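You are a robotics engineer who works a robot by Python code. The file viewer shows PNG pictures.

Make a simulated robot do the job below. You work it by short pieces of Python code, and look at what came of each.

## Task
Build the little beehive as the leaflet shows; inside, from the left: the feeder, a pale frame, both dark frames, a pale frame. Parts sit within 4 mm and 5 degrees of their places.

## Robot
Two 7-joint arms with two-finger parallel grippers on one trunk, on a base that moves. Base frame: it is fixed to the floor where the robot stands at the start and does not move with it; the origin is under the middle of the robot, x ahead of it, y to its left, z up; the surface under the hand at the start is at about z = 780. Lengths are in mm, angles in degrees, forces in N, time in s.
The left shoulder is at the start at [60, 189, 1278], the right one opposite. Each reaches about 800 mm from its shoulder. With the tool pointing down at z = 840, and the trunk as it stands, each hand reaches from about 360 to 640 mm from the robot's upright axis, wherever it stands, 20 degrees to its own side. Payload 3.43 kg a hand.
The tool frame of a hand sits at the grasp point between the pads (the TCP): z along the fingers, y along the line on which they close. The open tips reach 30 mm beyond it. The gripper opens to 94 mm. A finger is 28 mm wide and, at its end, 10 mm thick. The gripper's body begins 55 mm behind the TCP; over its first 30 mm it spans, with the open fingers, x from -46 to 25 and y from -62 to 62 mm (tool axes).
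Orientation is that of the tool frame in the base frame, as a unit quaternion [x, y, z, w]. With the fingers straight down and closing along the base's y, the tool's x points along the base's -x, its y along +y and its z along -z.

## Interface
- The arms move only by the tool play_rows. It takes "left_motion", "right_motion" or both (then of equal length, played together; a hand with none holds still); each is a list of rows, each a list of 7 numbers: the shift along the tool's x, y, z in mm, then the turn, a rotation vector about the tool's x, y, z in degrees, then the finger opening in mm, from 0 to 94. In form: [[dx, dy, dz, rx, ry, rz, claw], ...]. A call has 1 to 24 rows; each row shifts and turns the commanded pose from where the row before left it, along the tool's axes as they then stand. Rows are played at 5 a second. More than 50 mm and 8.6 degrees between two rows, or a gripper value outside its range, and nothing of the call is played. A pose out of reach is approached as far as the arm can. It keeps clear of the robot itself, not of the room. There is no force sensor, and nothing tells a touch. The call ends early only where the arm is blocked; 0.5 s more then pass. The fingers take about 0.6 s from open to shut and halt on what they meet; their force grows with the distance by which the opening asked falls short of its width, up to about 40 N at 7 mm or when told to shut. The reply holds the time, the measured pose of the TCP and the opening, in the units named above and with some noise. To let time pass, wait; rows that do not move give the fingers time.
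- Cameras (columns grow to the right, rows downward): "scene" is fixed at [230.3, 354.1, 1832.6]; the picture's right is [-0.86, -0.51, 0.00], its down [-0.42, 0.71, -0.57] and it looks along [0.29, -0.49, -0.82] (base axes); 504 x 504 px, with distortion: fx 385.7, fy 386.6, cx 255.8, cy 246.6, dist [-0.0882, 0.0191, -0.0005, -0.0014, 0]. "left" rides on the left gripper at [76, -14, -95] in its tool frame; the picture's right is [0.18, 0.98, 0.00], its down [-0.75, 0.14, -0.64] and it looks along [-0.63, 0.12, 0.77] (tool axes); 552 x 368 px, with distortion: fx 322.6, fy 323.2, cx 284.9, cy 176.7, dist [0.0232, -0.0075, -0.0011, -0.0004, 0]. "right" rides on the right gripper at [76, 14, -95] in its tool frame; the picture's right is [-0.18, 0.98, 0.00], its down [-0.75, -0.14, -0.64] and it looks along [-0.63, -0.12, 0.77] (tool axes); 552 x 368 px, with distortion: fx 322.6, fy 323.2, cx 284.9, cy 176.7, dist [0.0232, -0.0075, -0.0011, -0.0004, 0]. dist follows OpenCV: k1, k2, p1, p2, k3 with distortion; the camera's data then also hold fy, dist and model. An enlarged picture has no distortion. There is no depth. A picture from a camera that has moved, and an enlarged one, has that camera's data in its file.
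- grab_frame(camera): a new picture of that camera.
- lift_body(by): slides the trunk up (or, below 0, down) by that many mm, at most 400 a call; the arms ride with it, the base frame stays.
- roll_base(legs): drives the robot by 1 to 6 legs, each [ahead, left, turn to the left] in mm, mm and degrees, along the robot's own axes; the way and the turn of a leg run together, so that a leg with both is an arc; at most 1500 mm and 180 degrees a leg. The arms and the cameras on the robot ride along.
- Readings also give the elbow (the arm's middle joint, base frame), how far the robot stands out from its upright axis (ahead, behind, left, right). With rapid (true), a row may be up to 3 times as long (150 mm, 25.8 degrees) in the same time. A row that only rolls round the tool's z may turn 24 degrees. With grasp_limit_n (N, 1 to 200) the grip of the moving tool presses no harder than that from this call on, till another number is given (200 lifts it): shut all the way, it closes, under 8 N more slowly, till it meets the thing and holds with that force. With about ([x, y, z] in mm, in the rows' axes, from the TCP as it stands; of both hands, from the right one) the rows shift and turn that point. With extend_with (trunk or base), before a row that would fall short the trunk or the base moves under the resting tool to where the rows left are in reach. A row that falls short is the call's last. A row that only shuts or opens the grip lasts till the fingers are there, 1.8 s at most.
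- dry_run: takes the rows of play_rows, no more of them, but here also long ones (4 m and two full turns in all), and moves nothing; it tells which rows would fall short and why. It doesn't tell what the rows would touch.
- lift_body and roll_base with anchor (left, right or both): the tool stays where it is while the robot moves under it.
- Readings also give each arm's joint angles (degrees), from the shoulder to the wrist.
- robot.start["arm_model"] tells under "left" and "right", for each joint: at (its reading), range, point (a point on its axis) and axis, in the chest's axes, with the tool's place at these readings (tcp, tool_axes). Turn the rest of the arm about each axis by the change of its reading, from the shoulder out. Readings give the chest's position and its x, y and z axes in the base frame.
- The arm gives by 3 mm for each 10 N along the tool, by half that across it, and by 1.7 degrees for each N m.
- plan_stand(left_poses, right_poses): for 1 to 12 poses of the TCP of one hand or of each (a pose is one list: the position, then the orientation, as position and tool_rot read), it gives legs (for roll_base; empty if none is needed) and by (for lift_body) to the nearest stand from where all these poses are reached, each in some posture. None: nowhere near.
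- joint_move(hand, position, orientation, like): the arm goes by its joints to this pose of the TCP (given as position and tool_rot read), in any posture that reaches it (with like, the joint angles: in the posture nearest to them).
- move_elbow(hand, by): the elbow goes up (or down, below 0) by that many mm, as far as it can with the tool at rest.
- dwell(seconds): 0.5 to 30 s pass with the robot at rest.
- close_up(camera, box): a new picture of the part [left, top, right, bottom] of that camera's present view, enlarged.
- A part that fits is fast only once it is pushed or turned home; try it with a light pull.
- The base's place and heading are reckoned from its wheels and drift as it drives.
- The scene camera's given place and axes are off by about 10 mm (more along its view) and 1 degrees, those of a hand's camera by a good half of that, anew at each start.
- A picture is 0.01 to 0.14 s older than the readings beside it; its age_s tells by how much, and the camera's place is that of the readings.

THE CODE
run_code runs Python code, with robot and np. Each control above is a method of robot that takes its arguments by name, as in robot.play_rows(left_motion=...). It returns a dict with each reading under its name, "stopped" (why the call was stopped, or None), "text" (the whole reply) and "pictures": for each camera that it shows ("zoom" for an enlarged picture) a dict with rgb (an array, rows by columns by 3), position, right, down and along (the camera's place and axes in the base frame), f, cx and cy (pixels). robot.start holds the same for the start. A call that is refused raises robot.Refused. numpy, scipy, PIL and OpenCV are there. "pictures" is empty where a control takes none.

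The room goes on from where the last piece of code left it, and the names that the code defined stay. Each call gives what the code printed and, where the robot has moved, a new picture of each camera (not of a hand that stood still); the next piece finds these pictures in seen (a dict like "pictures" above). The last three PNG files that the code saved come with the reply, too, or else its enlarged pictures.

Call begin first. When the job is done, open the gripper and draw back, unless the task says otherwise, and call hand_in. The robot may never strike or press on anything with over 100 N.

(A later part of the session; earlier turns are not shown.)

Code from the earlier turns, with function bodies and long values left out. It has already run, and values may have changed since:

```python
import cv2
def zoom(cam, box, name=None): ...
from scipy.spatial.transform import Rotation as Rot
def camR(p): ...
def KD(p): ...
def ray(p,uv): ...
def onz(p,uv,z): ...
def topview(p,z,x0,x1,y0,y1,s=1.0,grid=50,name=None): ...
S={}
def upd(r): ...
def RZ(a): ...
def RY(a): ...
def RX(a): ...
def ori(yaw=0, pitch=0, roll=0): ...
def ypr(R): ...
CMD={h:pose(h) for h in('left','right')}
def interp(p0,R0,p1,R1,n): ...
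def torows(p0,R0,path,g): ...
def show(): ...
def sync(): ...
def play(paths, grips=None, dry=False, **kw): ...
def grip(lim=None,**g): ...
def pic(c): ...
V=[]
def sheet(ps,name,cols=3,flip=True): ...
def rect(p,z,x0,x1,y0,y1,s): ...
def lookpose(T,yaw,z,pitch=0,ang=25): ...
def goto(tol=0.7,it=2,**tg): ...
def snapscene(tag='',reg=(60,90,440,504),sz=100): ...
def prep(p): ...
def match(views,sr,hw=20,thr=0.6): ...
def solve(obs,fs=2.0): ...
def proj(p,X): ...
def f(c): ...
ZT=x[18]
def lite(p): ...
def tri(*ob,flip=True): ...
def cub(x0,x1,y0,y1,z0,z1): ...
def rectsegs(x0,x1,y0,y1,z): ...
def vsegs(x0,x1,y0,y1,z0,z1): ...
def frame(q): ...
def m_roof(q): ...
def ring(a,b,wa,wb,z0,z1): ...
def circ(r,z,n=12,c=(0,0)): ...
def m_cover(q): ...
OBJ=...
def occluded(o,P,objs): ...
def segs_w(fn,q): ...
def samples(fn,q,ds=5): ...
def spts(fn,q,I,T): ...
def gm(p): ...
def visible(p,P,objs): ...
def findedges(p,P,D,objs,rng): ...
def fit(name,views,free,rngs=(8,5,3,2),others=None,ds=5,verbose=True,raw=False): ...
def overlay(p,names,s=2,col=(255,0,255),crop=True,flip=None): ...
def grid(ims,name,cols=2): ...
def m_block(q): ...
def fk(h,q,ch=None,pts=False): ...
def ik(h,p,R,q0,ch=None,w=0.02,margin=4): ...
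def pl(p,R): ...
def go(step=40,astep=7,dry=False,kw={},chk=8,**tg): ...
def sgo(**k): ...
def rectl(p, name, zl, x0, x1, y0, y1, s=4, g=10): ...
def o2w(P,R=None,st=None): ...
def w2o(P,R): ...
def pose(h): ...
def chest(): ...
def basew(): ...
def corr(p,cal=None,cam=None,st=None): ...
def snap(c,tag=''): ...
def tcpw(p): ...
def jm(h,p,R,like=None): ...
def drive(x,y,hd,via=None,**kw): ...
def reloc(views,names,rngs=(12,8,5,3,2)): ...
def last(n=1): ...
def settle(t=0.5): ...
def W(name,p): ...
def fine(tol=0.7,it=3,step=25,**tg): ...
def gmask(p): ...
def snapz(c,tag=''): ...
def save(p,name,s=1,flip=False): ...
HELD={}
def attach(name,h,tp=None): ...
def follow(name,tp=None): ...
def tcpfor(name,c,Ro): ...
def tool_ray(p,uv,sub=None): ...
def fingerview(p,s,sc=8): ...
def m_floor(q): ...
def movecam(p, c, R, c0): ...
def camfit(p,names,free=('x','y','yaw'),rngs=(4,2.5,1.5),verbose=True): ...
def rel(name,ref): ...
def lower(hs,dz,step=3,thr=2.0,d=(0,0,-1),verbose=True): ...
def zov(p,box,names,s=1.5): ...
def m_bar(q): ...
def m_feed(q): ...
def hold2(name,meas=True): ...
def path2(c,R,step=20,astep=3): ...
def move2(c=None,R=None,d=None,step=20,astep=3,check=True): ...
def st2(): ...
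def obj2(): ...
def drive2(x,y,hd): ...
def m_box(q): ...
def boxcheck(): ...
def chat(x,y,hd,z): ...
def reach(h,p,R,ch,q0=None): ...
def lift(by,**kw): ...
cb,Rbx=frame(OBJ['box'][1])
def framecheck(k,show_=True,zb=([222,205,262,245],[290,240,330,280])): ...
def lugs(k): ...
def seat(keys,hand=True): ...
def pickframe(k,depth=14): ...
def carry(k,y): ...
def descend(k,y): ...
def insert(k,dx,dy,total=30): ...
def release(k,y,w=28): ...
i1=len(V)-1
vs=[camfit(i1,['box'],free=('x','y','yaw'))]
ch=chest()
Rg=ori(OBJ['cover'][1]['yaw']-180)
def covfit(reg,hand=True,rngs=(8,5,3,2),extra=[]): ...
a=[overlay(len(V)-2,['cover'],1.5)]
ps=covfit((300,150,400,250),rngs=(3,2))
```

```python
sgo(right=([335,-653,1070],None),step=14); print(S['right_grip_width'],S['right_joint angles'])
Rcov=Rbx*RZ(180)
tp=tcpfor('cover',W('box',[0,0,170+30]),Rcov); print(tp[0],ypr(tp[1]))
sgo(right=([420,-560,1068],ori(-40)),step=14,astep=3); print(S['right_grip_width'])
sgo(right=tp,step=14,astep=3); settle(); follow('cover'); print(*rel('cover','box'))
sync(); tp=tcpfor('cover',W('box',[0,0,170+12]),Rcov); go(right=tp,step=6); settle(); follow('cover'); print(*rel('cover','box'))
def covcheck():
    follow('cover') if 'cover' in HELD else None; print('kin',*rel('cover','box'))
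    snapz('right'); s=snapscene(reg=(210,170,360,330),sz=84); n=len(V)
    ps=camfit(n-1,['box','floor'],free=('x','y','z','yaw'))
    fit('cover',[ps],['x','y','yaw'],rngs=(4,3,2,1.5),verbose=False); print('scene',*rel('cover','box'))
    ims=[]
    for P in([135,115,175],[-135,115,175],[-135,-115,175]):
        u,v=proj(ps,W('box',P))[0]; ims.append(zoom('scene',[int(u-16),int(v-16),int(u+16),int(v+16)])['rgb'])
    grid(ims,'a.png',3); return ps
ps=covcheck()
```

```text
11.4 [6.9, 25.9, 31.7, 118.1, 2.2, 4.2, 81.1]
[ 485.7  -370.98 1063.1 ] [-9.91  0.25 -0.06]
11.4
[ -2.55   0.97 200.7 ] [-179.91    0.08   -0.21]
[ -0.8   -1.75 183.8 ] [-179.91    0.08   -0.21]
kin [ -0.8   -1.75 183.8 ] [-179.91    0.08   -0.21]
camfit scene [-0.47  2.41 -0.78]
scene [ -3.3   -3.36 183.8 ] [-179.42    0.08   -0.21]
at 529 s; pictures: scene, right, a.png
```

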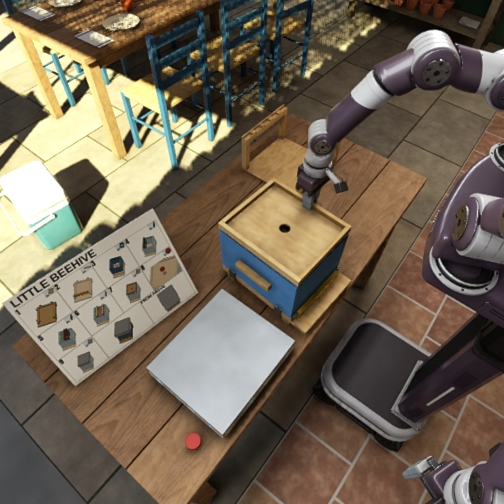

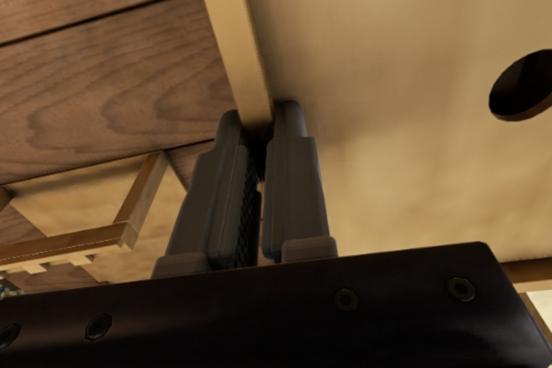

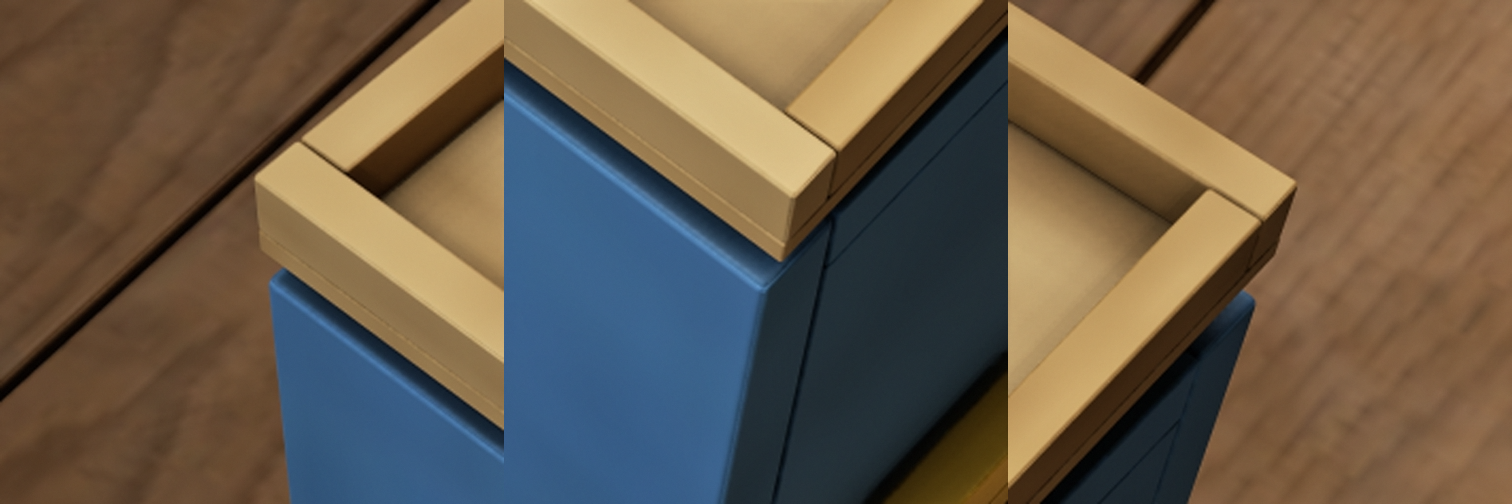

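```python
go(right=(CMD['right'][0]+Rbx.apply([1,1.2,-6]),None),step=3)
lower(['right'],10,2,thr=1.6)
ps=covcheck()
```

```text
2.0 ('r', array([ 486.7, -371. , 1037.8]), array([ 1.2, -1.1,  1.5]), array([ 0.3, -0.2,  0.1]))
4.0 ('r', array([ 485.6, -371.3, 1035.6]), array([ 0.1, -1.4,  1.3]), array([ 0.2, -0.1, -0. ]))
6.0 ('r', array([ 486.8, -370.3, 1034.2]), array([ 1.3, -0.4,  1.9]), array([ 0.4, -0. , -0. ]))
contact
kin [  0.93   1.15 171.91] [179.98  -0.05  -0.43]
camfit scene [-0.98  3.63  3.31]
scene [ -1.36   4.15 171.91] [-179.61   -0.05   -0.43]
at 531 s; pictures: scene, right, a.png
```

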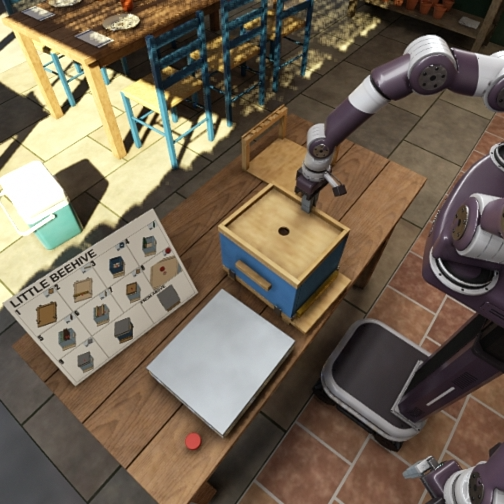

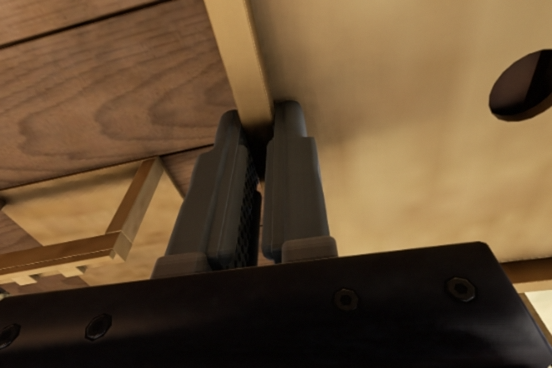

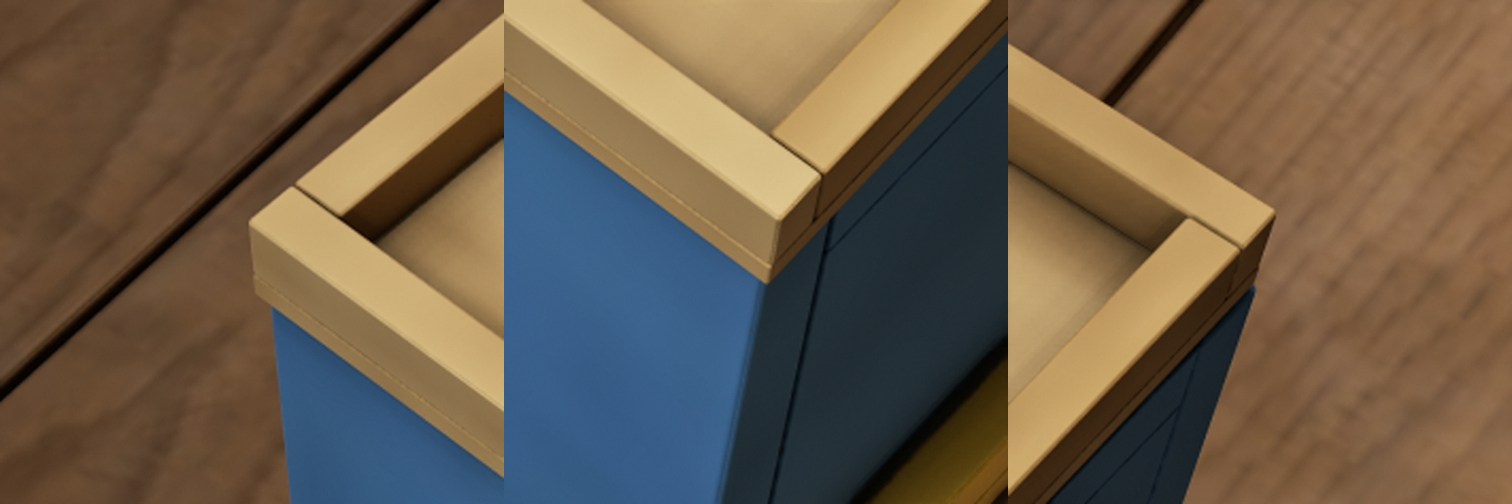

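```python
def nudge(name,h,d,dyaw):
    c,_=frame(OBJ[name][1]); p,R=CMD[h]; Rz=RZ(dyaw)
    go(**{h:(Rz.apply(p-c)+c+Rbx.apply(d),Rz*R)})
go(right=(CMD['right'][0]+[0,0,5],None)); follow('cover')
nudge('cover','right',[0,-1.3,0],-0.85)
go(right=(CMD['right'][0]+[0,0,-5.5],None),step=2); settle()
ps=covcheck()
```

```text
kin [  0.93  -2.33 170.45] [179.17   0.17  -0.45]
camfit scene [-0.79  3.9   3.86]
scene [ -0.55   1.3  170.45] [179.56   0.17  -0.45]
at 534 s; pictures: scene, a.png
```

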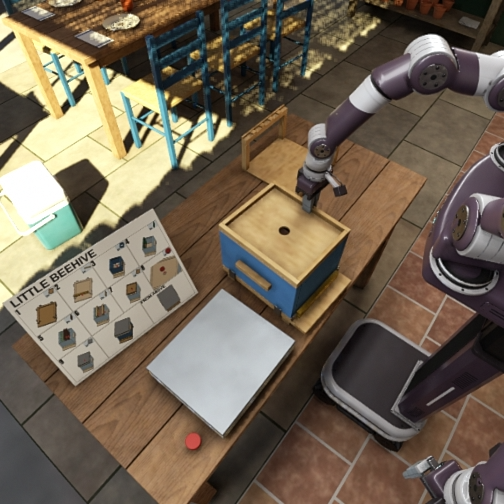

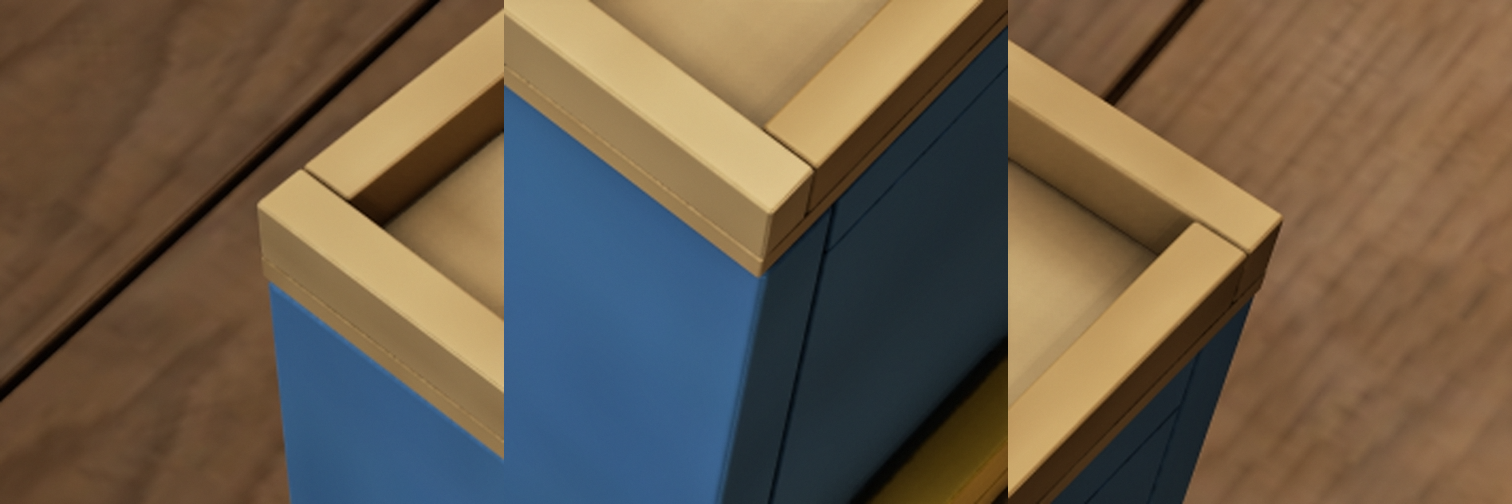

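```python
go(right=(CMD['right'][0]+[0,0,0.8],None)); grip(right=30); settle()
go(right=(CMD['right'][0]+[0,0,45],None),step=10); del HELD['cover']
grip(right=94)
sgo(right=([430,-500,1090],ori(60))); settle()
c=W('box',[0,0,170]); OBJ['cover'][1].update(x=c[0],y=c[1],z=c[2],yaw=169.9,rx=0,ry=0)
ps=covcheck(); save(zoom('right',[120,60,420,260]),'b.png',2,True)
# plug: where is it?
def m_plug(q): return [],circ(q['r'],q['h'],20)
OBJ['plug']=(m_plug,dict(x=440,y=268,z=ZT,yaw=0,r=19,h=20))
fit('plug',[6,10,12,14,16,18,22,24,26,28],['x','y','r','h'],rngs=(6,4,2.5,1.5),ds=2)
c,R=frame(OBJ['plug'][1]); 
p=corr(V[29]); d=c-p['position']; M=RZ(np.degrees(np.arctan2(d[1],d[0])))*Rot.from_matrix(np.array([[0,0,-1],[0,1,0],[1,0,0]]))
p2=corr(V[26]); d=c-p2['position']; M2=RZ(np.degrees(np.arctan2(d[1],d[0])))*Rot.from_matrix(np.array([[0,0,-1],[0,1,0],[1,0,0]]))
p['nomask']=1
grid([rectl(p,(c,M),0,-20,45,-35,35,8,5),rectl(p2,(c,M2),0,-20,45,-35,35,8,5)],'c.png')
```

```text
kin [  0.   0. 170.] [-180.    0.    0.]
camfit scene [-1.35  3.71  3.86]
scene [ -0.43  -0.13 170.  ] [179.49   0.     0.  ]
plug {'x': 437.8, 'y': 270.1, 'z': 778.7, 'yaw': 0.0, 'r': 18.7, 'h': 23.0}
   [(40, 0.7), (22, 0.8), (33, 0.2), (30, 0.1), (40, 0.2), (24, 0.3), (40, 0.4), (34, 0.6), (40, 0.3)]
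at 541 s; pictures: scene, right, a.png, b.png, c.png
```

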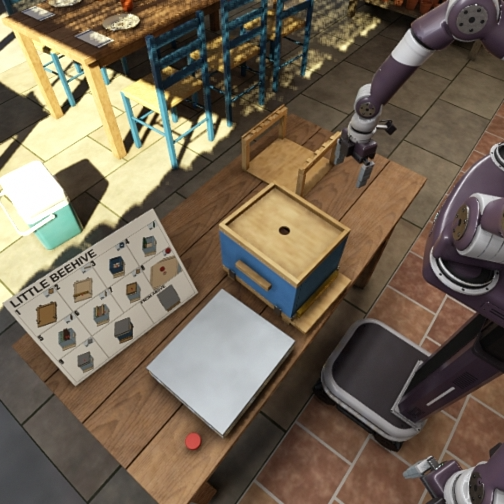

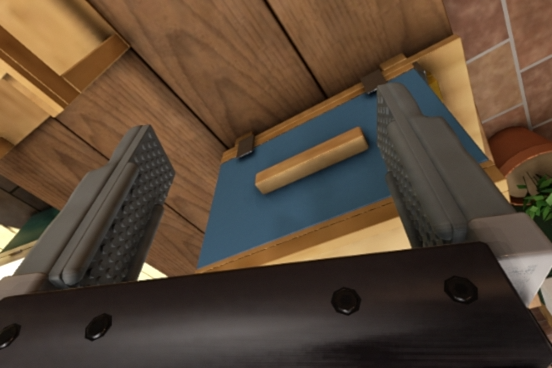

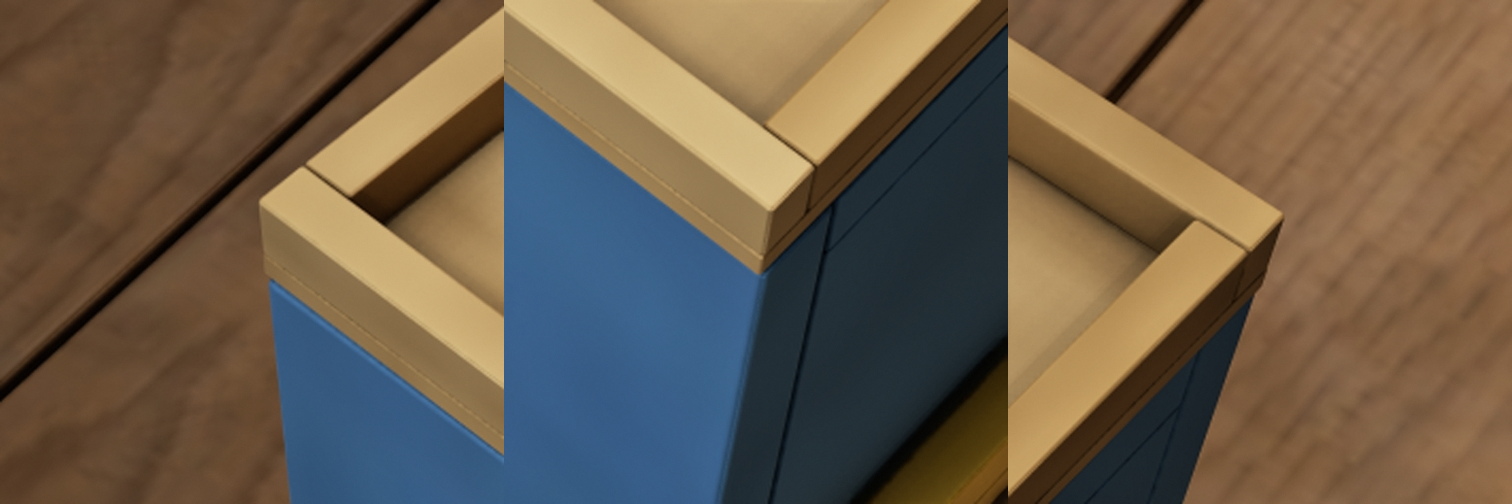

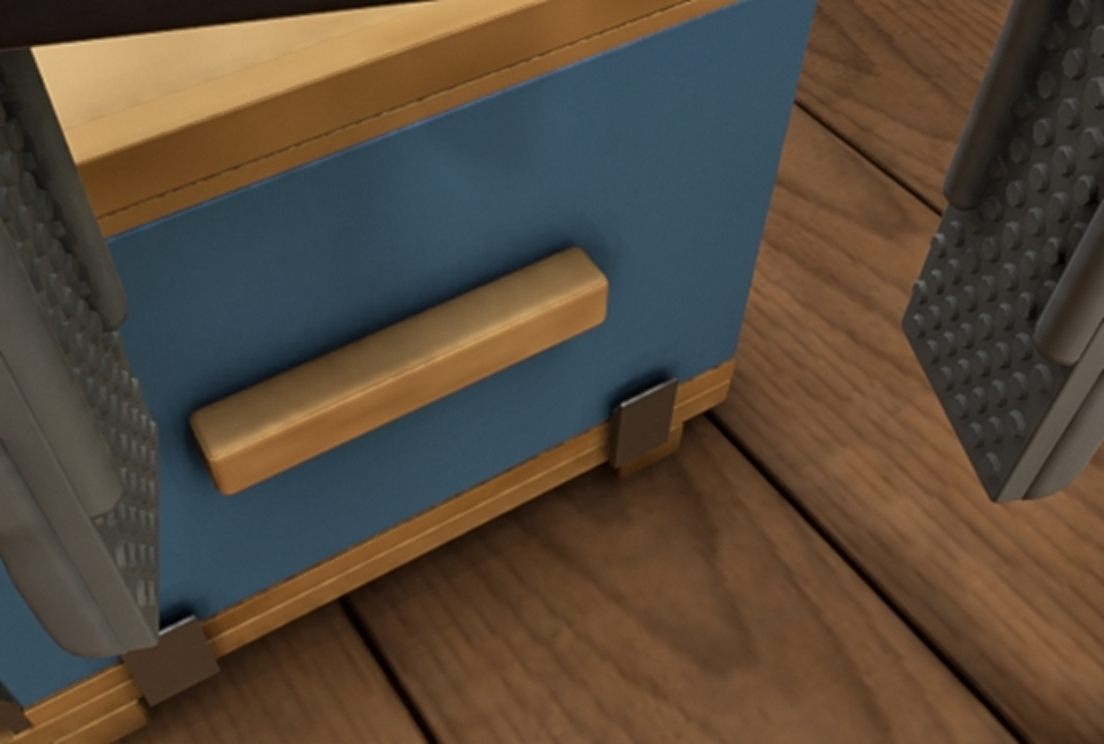

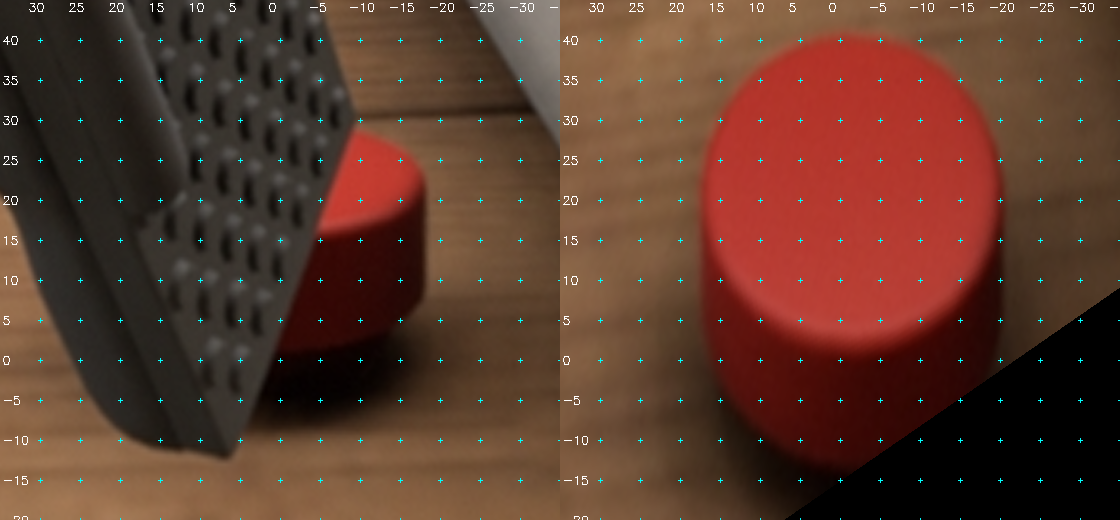

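```python
OBJ['plug'][1].update(r=19,h=22.5)
OBJ['roof'][1].update(W=259.5)
def cornerposes(c,yaw,back=0.,ztcp=49.,s=33.):
    # roof frame at c (underside centre), yaw; left hand takes local corner (+L/2,-W/2), right hand the opposite one
    R=RZ(yaw); out={}
    for h,sg in(('left',1),('right',-1)):
        apex=np.array([150*sg,-129.75*sg,ztcp]); u=np.array([1,-1,0])*sg/np.sqrt(2)   # outward
        p=R.apply(apex-u*(s-back))+c; uw=R.apply(u)
        out[h]=(p,ori(np.degrees(np.arctan2(-uw[1],-uw[0]))))
    return out
c0=W('roof',[0,0,0]); y0=OBJ['roof'][1]['yaw']; c1=W('box',[0,0,170+21-50]); y1=169.9
print(cornerposes(c0,y0)); 
keys=[(c0,y0),(c0+[0,40,0],y0),(np.r_[c0[:2]+[0,40],1045],y0),(np.r_[(c0[:2]+c1[:2])/2,1045],(y0+y1)/2),(np.r_[c1[:2],1045],y1),(c1,y1)]
def wrap(a): return (a+180)%360-180
def reach(h,p,R,ch,q0=None):
    rel_=ch[1].T@(np.array(p)-ch[0]); sy=189 if h=='left' else -189
    a=np.degrees(np.arctan2(rel_[1]-sy,rel_[0]-60)); yaw=ypr(Rot.from_matrix(ch[1]).inv()*R)[0]
    q0=[a,50,5,95,0,25,wrap(yaw-a)] if h=='left' else [-a,50,5,95,0,25,wrap(a-yaw)]
    return ik(h,np.array(p,float),R,q0,ch,margin=5)
for bx,by,hd,z in[(80,-110,-8,1370),(100,-110,-8,1370),(60,-90,-8,1370),(80,-60,-15,1370),(80,-150,0,1370),(80,-110,-8,1400)]:
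    ch=chat(bx,by,hd,z); print(bx,by,hd,z)
    for h in('left','right'):
        rs=[reach(h,*cornerposes(*k)[h],ch) for k in keys]
        print('  ',h,[r[1] for r in rs],[int(r[0][6]) for r in rs],[int((ch[1].T@(cornerposes(*k)[h][0]-ch[0]))[0]) for k in keys])
    print('   plug',reach('left',W('plug',[0,0,40]),ori(-96),ch)[1],reach('left',W('box',[0,0,260]),ori(-30),ch)[1])
```

```text
{'left': (array([611.71, 177.18, 827.68]), Rotation.from_matrix(array([[ 0.78,  0.63,  0.  ],
                            [ 0.63, -0.78,  0.  ],
                            [ 0.  ,  0.  , -1.  ]]))), 'right': (array([372.91, -51.82, 827.68]), Rotation.from_matrix(array([[-0.78, -0.63,  0.  ],
                            [-0.63,  0.78,  0.  ],
                            [-0.  ,  0.  , -1.  ]])))}
80 -110 -8 1370
   left [0.0, 0.0, 0.0, 0.0, 0.0, 0.0] [-154, -159, -159, -96, -13, -14] [486, 481, 481, 399, 319, 319]
   right [0.0, 0.0, 0.0, 0.0, 0.0, 0.0] [4, 9, 9, -76, -135, -135] [281, 276, 276, 427, 564, 564]
   plug 0.1 0.0
100 -110 -8 1370
   left [0.0, 0.0, 0.0, 0.0, 0.0, 0.0] [-155, -160, -160, -96, -10, -11] [466, 461, 461, 379, 299, 299]
   right [0.0, 0.0, 0.0, 0.0, 0.0, 0.0] [5, 11, 11, -76, -135, -135] [262, 256, 256, 407, 544, 544]
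   plug 0.0 0.0
60 -90 -8 1370
   left [0.1, 0.1, 0.0, 0.0, 0.0, 0.0] [-151, -156, -156, -93, -12, -12] [509, 503, 503, 421, 341, 341]
   right [0.0, 0.0, 0.0, 0.0, 0.0, 0.0] [0, 4, 5, -79, -136, -136] [304, 298, 298, 449, 587, 587]
   plug 0.0 0.0
80 -60 -15 1370
   left [0.0, 0.0, 0.0, 0.0, 0.0, 0.0] [-150, -155, -155, -89, -5, -4] [452, 441, 441, 380, 327, 327]
   right [0.0, 0.0, 0.0, 0.0, 0.0, 0.0] [-5, 1, 1, -83, -139, -139] [280, 270, 270, 448, 598, 598]
   plug 0.0 0.0
80 -150 0 1370
   left [2.1, 9.5, 0.0, 0.0, 0.0, 0.0] [-157, -161, -161, -101, -20, -22] [531, 531, 531, 427, 318, 318]
   right [0.0, 0.0, 0.0, 0.0, 0.0, 0.0] [11, 15, 15, -70, -131, -131] [292, 292, 292, 409, 530, 530]
   plug 0.0 0.0
80 -110 -8 1400
   left [0.1, 2.2, 0.0, 0.0, 0.0, 0.0] [-154, -159, -159, -96, -12, -14] [486, 481, 481, 399, 319, 319]
   right [0.0, 0.0, 0.0, 0.0, 0.0, 0.0] [4, 9, 9, -76, -135, -135] [281, 276, 276, 427, 564, 564]
   plug 0.0 0.0
at 541 s; pictures: none, as the robot has not moved
```

```python
def bw(x,y,z): b=basew(); return np.r_[b[:2],0]+RZ(b[2]).apply([x,y,z])
sgo(left=(bw(200,480,1120),ori(20)),right=(bw(330,-330,1130),ori(0)))
sgo(left=(bw(330,350,1120),ori(-6)))
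drive(70,-105,-8); lift(1360-S['chest position'][2])
sgo(left=([330,230,1020],ori(-6)),right=([330,-400,1150],ori(15))); settle()
snapz('left'); snapz('right')
reloc(last(2),['floor','cover','box','roof','plug'])
grid([overlay(i,list(OBJ),1.5) for i in last(2)],'a.png'); show()
```

```text
base [  73.39 -104.24   -8.16] [384.0, 263.0, 404.0, 398.0]
chest [70.3, -106.8, 1357.9] [-933.0, 57.0]
_all {'x': 483.4, 'y': -103.6, 'z': 0.0, 'yaw': 0.0}
   [(69, 0.6), (382, 0.5)]
OFF [-2.68 -1.55  1.33] base [  69.66 -105.9    -7.67]
left [ 325.1  230.3 1021.4] [-5.67  0.01 -0.23] g 94.0 j [51.0, 14.4, 66.7, 99.6, -9.5, -0.7, -39.2] err [0. 0. 0.]
right [ 330.  -398.7 1152. ] [15.47 -0.11  0.01] g 94.2 j [14.9, 12.6, 23.9, 131.6, -0.5, 11.9, -37.6] err [0. 0. 0.]
t 551.2 base [69.9, -106.0, -9.0] chest [70.2, -108.5, 1352.5]
at 551 s; pictures: scene, right, left, a.png
```

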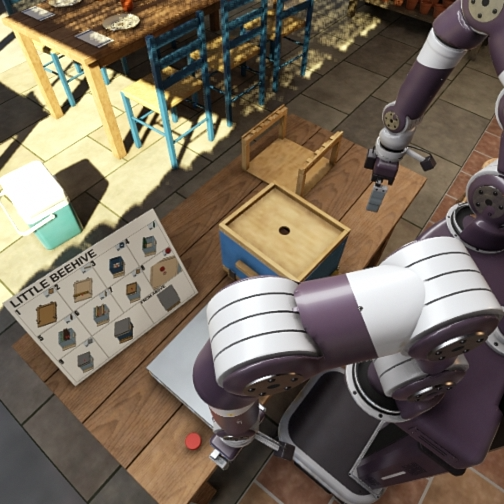

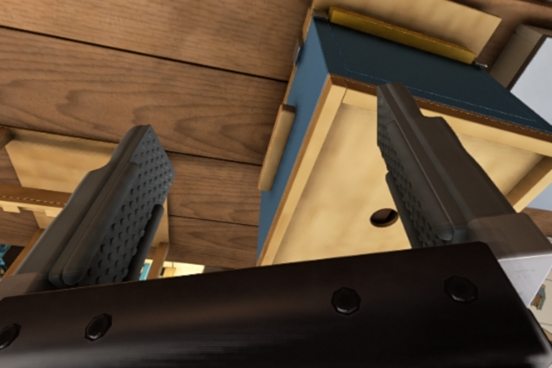

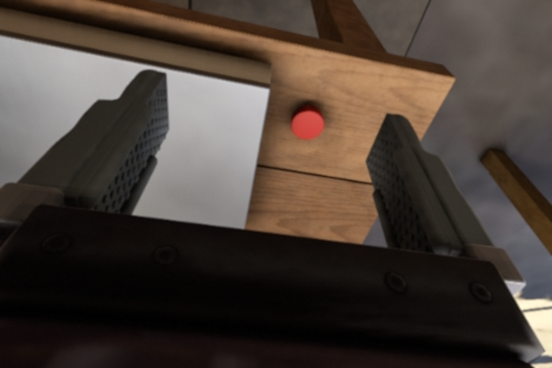

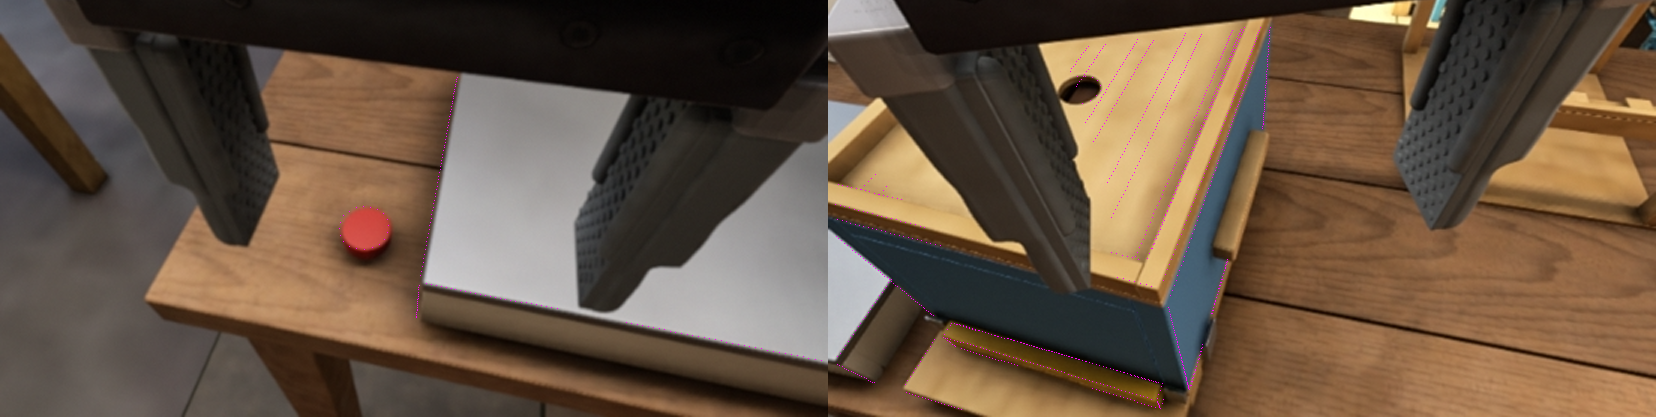

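```python
INS={k:OBJ.pop(k) for k in ('feed','p1','d1','d2','p2')}
def m_cover(q):
    a,b,h,w=q['L']/2,q['W']/2,q['h'],q['w']
    return ring(a,b,w,w,0,h)+[cub(-a,a,-b,b,0,5.5)],rectsegs(-a,a,-b,b,h)+rectsegs(-a+w,a-w,-b+w,b-w,h)+circ(q['r'],q['hb'],16)
OBJ['cover']=(m_cover,OBJ['cover'][1]); OBJ['cover'][1].update(hb=6,r=15)
Rp=ori(-96)
sgo(left=(W('plug',[0,25,150]),Rp)); grip(left=64)
fine(left=(W('plug',[0,10,85]),Rp),it=1); snapz('left')
fit('plug',last(1),['x','y'],rngs=(5,3,2),ds=1.5); a=[overlay(len(V)-1,['plug','roof'],1.5)]
fine(left=(W('plug',[0,0,60]),Rp),it=1,step=10); snapz('left')
fit('plug',last(1),['x','y'],rngs=(2,1.5),ds=1.5); a.append(overlay(len(V)-1,['plug','roof'],1.5))
grid(a,'a.png')
```

```text
fine 0 {'left': (array([1.79, 0.82, 0.22]), array([ 0.16, -0.17,  0.2 ]))}
plug {'x': 437.8, 'y': 270.0, 'z': 778.7, 'yaw': 0.0, 'r': 19.0, 'h': 22.5}
   [(60, 0.1)]
fine 0 {'left': (array([-2.47,  0.08, -0.08]), array([-0.06,  0.41, -0.37]))}
plug {'x': 437.8, 'y': 270.1, 'z': 778.7, 'yaw': 0.0, 'r': 19.0, 'h': 22.5}
   [(60, 0.1)]
at 558 s; pictures: scene, left, a.png
```

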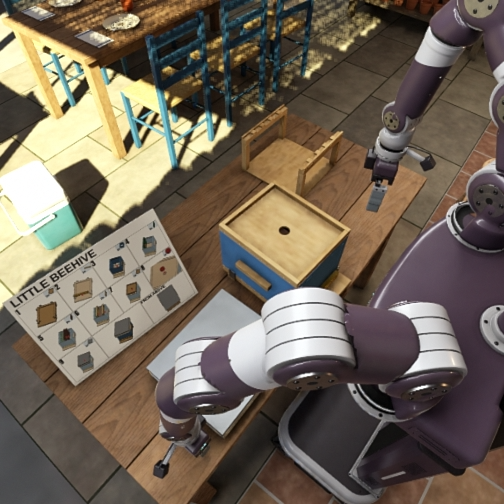

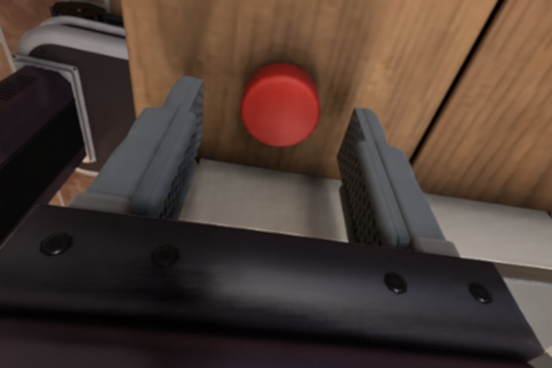

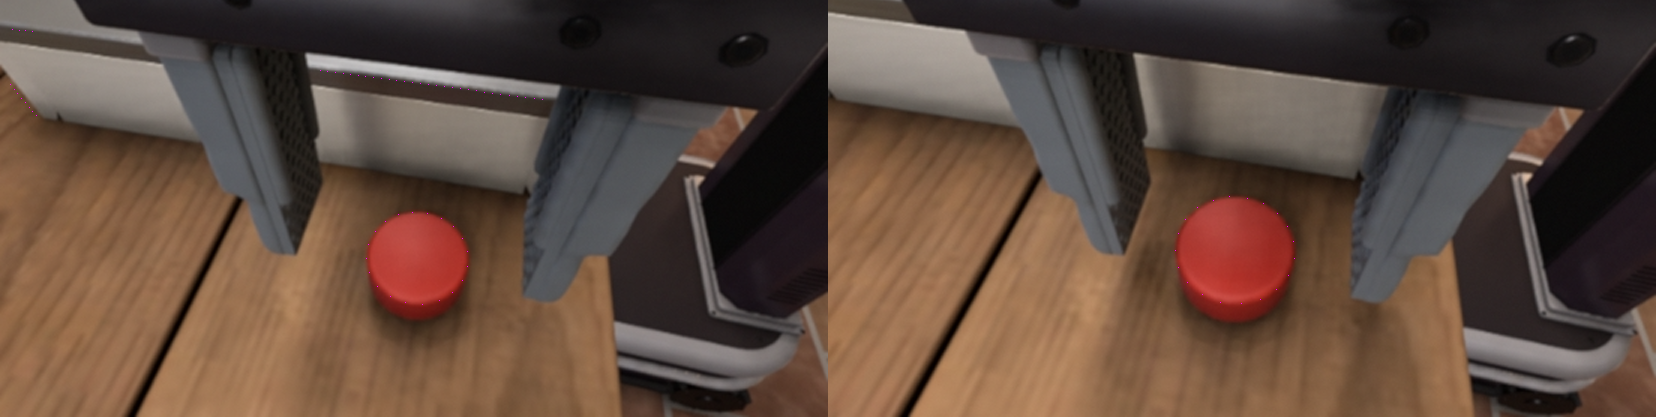

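```python
fine(left=(W('plug',[0,0,41]),Rp),it=3,step=10,tol=1.0)
grip(left=0,lim=200); settle(); sync(); print(pose('left')[0]-W('plug',[0,0,0]),S['left_grip_width'])
attach('plug','left'); zl=[180,10,380,200]
a=[zoom('left',zl)['rgb'][::-1,::-1]]
go(left=(CMD['left'][0]+[0,0,10],None),step=5); settle(3); a.append(zoom('left',zl)['rgb'][::-1,::-1]); print(S['left_grip_width'])
p=snapz('left'); p['mask']=None; p['cam_']='left'; follow('plug')
m=np.full((368,552),255,np.uint8); p['mask']=m
fit('plug',last(1),['x','y'],rngs=(2,1.5),ds=1.5); print(HELD['plug'][1]); attach('plug','left'); print(HELD['plug'][1])
grid(a+[overlay(len(V)-1,['plug'],1.5)],'a.png',3)
```

```text
fine 2 {'left': (array([ 1.21, -1.24,  1.32]), array([ 0.08, -0.08,  0.11]))}
[ 1.61 -1.23 42.22] 35.8
35.8
plug {'x': 438.8, 'y': 270.1, 'z': 789.8, 'yaw': -0.0, 'r': 19.0, 'h': 22.5, 'ry': 0.1, 'rx': -0.1}
   [(54, 0.3)]
[ 1.34 -1.81 42.21]
[ 0.28 -0.21 42.22]
at 567 s; pictures: scene, left, a.png
```

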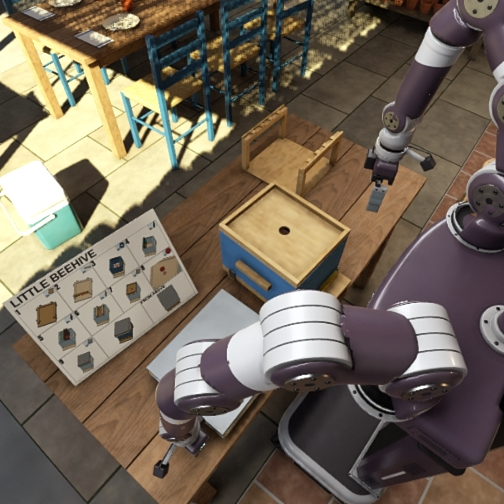

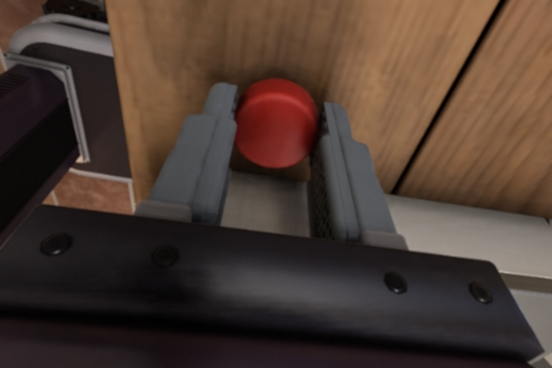

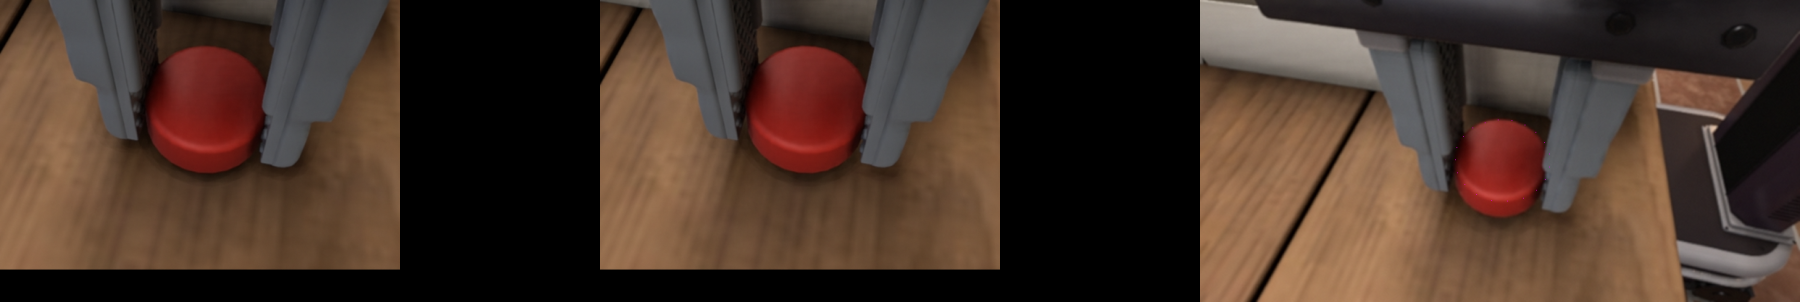

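```python
sgo(left=(CMD['left'][0]+[0,0,100],None),step=20)
sgo(left=([480,60,940],ori(-60)),step=20)
sgo(left=([490,-30,1100],ori(-55)),step=20); assert S['left_grip_width']>30
Rp=ori(-55)
def plugpose(c): return np.array(c)-Rp.apply(HELD['plug'][1]),Rp
sgo(left=plugpose(W('cover',[0,0,66])),step=20); settle(); follow('plug')
def m_hole(q): return [],circ(q['r'],0,24)
c=W('cover',[0,0,6]); OBJ['hole']=(m_hole,dict(x=c[0],y=c[1],z=c[2],yaw=0,r=15))
def plugmask(p):
    q=corr(lite(p)); P=np.concatenate([np.array(circ(20.5,z,20))[:,0] for z in(8,23)]); c,R=frame(OBJ['plug'][1])
    cv2.fillConvexPoly(p['mask'],cv2.convexHull(np.round(proj(q,R.apply(P)+c)).astype(np.int32)),0)
p=snapz('left'); plugmask(p)
q0=dict(OBJ['cover'][1]); fit('cover',last(1),['x','y','z','yaw'],rngs=(4,3,2)); OBJ['cover'][1].update(q0)
fit('hole',last(1),['x','y'],rngs=(4,2.5,1.5),ds=1.5); print(c)
save(overlay(len(V)-1,['hole'],2),'a.png')
```

```text
cover {'x': 503.0, 'y': -265.0, 'z': 997.9, 'yaw': 169.2, 'L': 270.0, 'W': 230.0, 'h': 21.1, 'w': 12.0, 'r': 15.0, 'hb': 6.0, 'ry': 0.0, 'rx': 0.0}
   [(114, 0.1)]
hole {'x': 503.6, 'y': -265.4, 'z': 1000.9, 'yaw': 0.0, 'r': 15.0}
   [(32, 0.1)]
[ 504.08 -264.93 1000.88]
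at 578 s; pictures: scene, left, a.png
```

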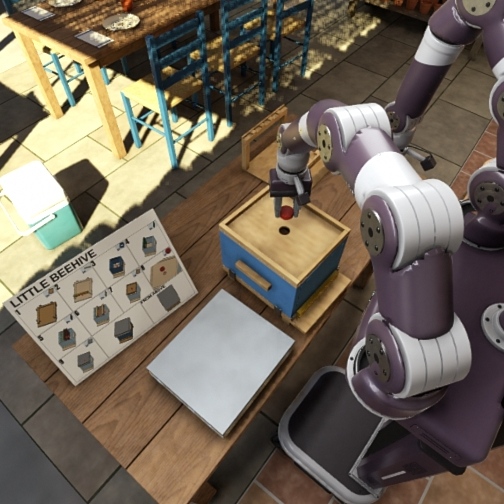

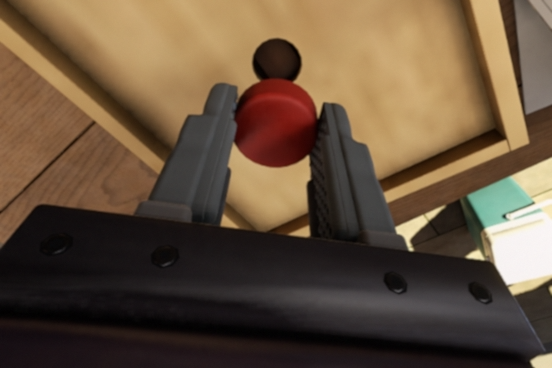

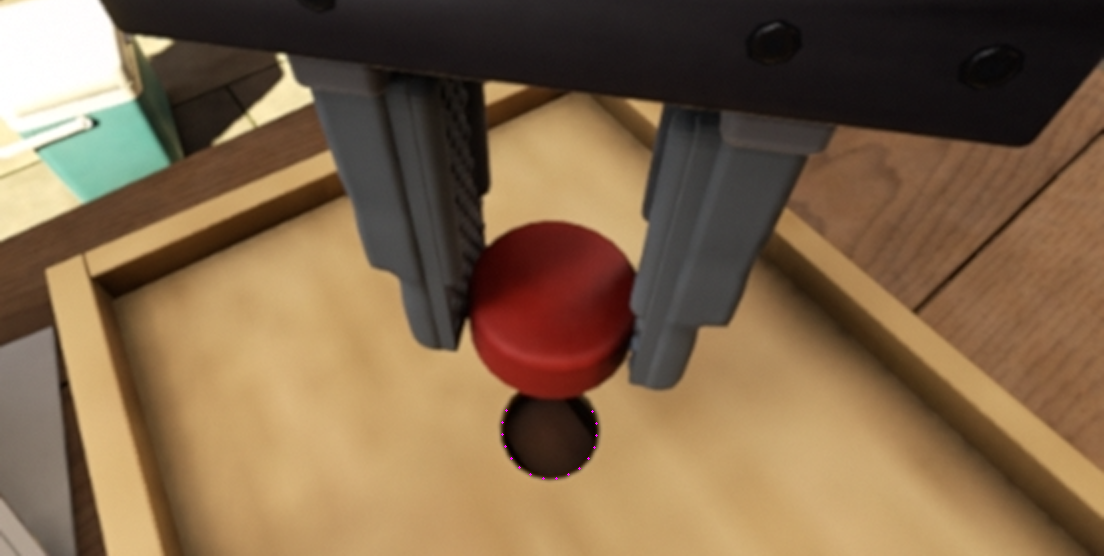

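```python
Hc=np.array([503.3,-265.2,1001.5])
fine(left=plugpose(Hc+[0,0,22]),it=1,step=12); follow('plug'); p=snapz('left'); plugmask(p)
fit('hole',last(1),['x','y'],rngs=(2,1.5),ds=1); a=[zoom('left',zl)['rgb'][::-1,::-1]]
sgo(right=([370,-400,1085],ori(45,8)))
fine(left=plugpose(Hc+[0,0,5]),it=2,step=8,tol=0.8); follow('plug'); print(frame(OBJ['plug'][1])[0])
p=snap('right'); u,v=proj(corr(p),Hc+[0,0,10])[0]; a.append(zoom('right',[int(u-45),int(v-30),int(u+45),int(v+30)])['rgb'][::-1,::-1])
a.append(zoom('scene',[272,214,298,240])['rgb']); a.append(zoom('left',zl)['rgb'][::-1,::-1])
grid(a,'a.png')
```

```text
fine 0 {'left': (array([ 1.01,  1.16, -0.92]), array([ 0.05, -0.15,  0.23]))}
hole {'x': 504.6, 'y': -265.6, 'z': 1000.9, 'yaw': 0.0, 'r': 15.0}
   [(24, 0.1)]
fine 1 {'left': (array([0.63, 0.55, 0.08]), array([-0.26, -0.26, -0.13]))}
[ 504.12 -264.84 1006.58]
at 584 s; pictures: scene, right, left, a.png
```

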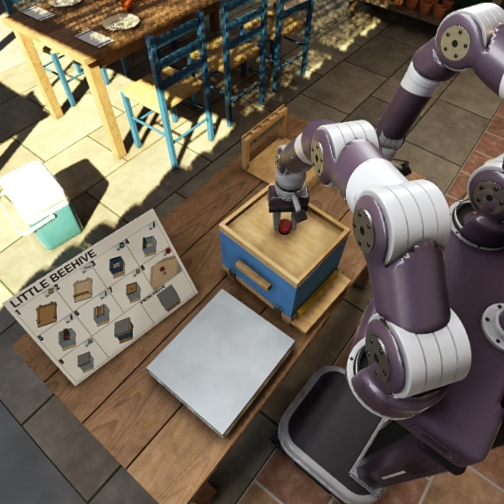

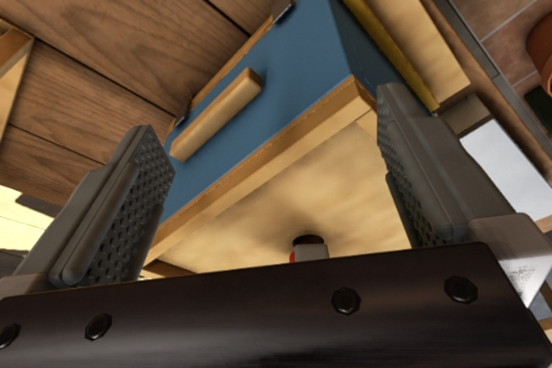

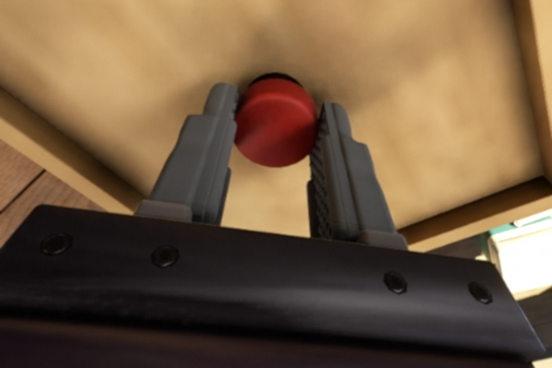

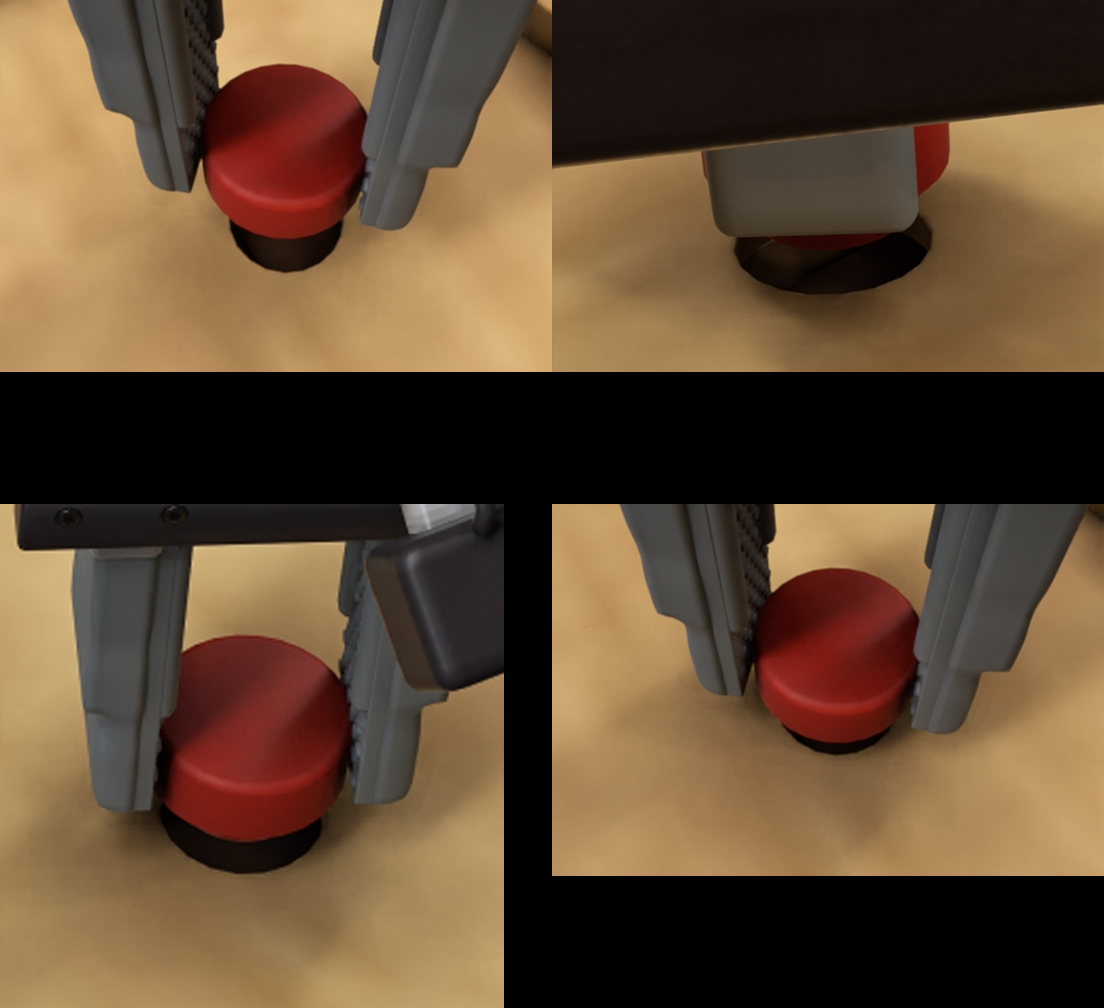

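```python
lower(['left'],17,2.5,thr=2.2); follow('plug'); print(frame(OBJ['plug'][1])[0]-Hc)
a=[zoom('right',[int(u-45),int(v-30),int(u+45),int(v+30)])['rgb'][::-1,::-1],zoom('scene',[272,214,298,240])['rgb']]
grid(a,'a.png')
```

```text
2.4 ('l', array([ 504.5, -264.7, 1046.9]), array([0.2, 0.1, 0.5]), array([0., 0., 0.]))
4.9 ('l', array([ 504.7, -265.4, 1044.5]), array([ 0.4, -0.7,  0.6]), array([0., 0., 0.]))
7.3 ('l', array([ 504.4, -263.6, 1042.4]), array([0.2, 1.2, 0.9]), array([0., 0., 0.]))
9.7 ('l', array([ 503.7, -264.7, 1039.5]), array([-0.6,  0.1,  0.4]), array([0., 0., 0.]))
12.1 ('l', array([ 503.1, -264.7, 1036.9]), array([-1.2,  0.1,  0.2]), array([0., 0., 0.]))
14.6 ('l', array([ 504.3, -263.9, 1035.8]), array([0.1, 0.9, 1.6]), array([ 0.1,  0.1, -0.2]))
17.0 ('l', array([ 504.6, -264. , 1035.7]), array([0.4, 0.7, 3.9]), array([-0.1,  0.2, -0.2]))
contact
[ 1.09  1.03 -8.02]
at 588 s; pictures: scene, left, a.png
```

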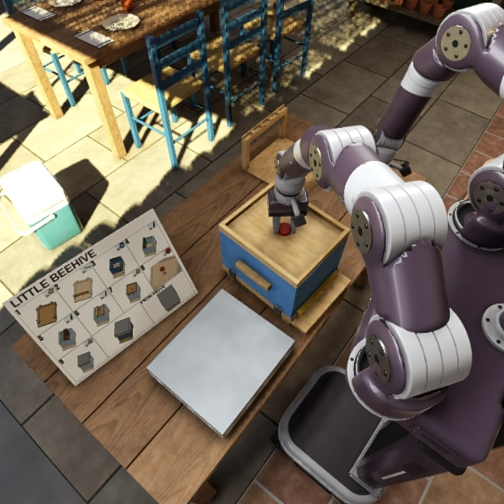

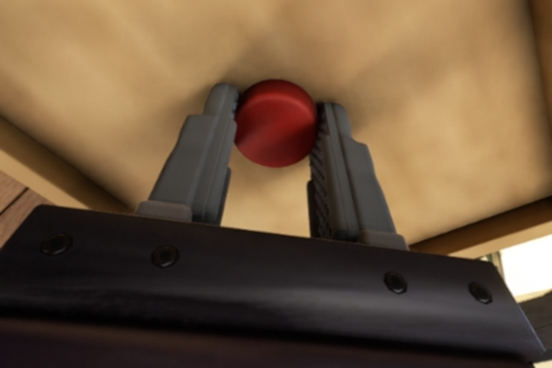

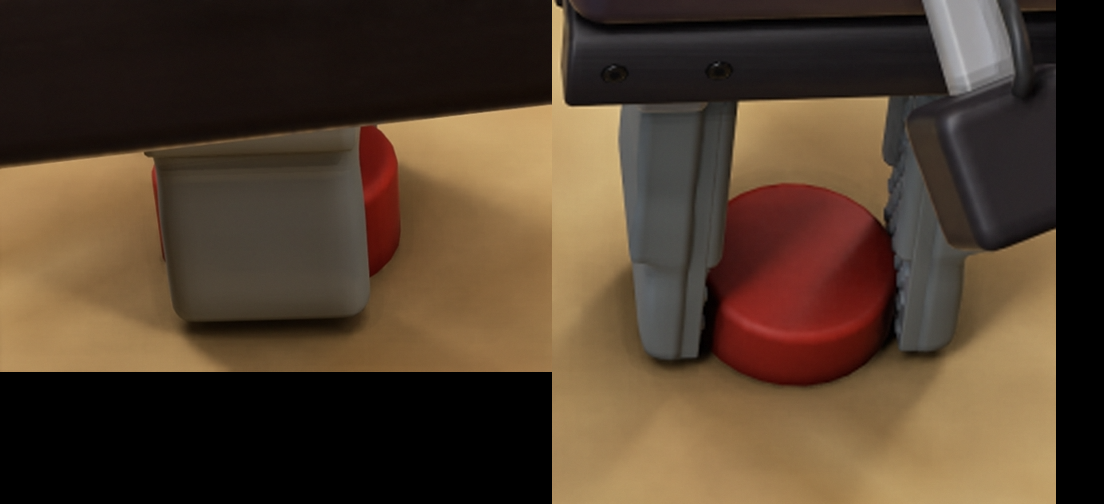

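```python
go(left=(CMD['left'][0]+[0,0,2.5],None)); grip(left=60); settle(); del HELD['plug']
go(left=(CMD['left'][0]+[0,0,60],None),step=12)
a=[zoom('right',[int(u-45),int(v-30),int(u+45),int(v+30)])['rgb'][::-1,::-1]]
grip(left=94)
sgo(left=([470,0,1100],ori(-50)),right=([330,-400,1130],ori(20)))
sgo(left=([300,330,1080],ori(-50)))
a.append(zoom('scene',[272,214,298,240])['rgb']); grid(a,'b.png')
del OBJ['hole']
ps=covcheck()
```

```text
kin [ -0.43  -0.13 170.  ] [179.49   0.     0.  ]
camfit scene [-0.84  4.05  4.06]
scene [ -0.61   0.36 170.  ] [179.46   0.     0.  ]
at 597 s; pictures: scene, right, left, b.png, a.png
```

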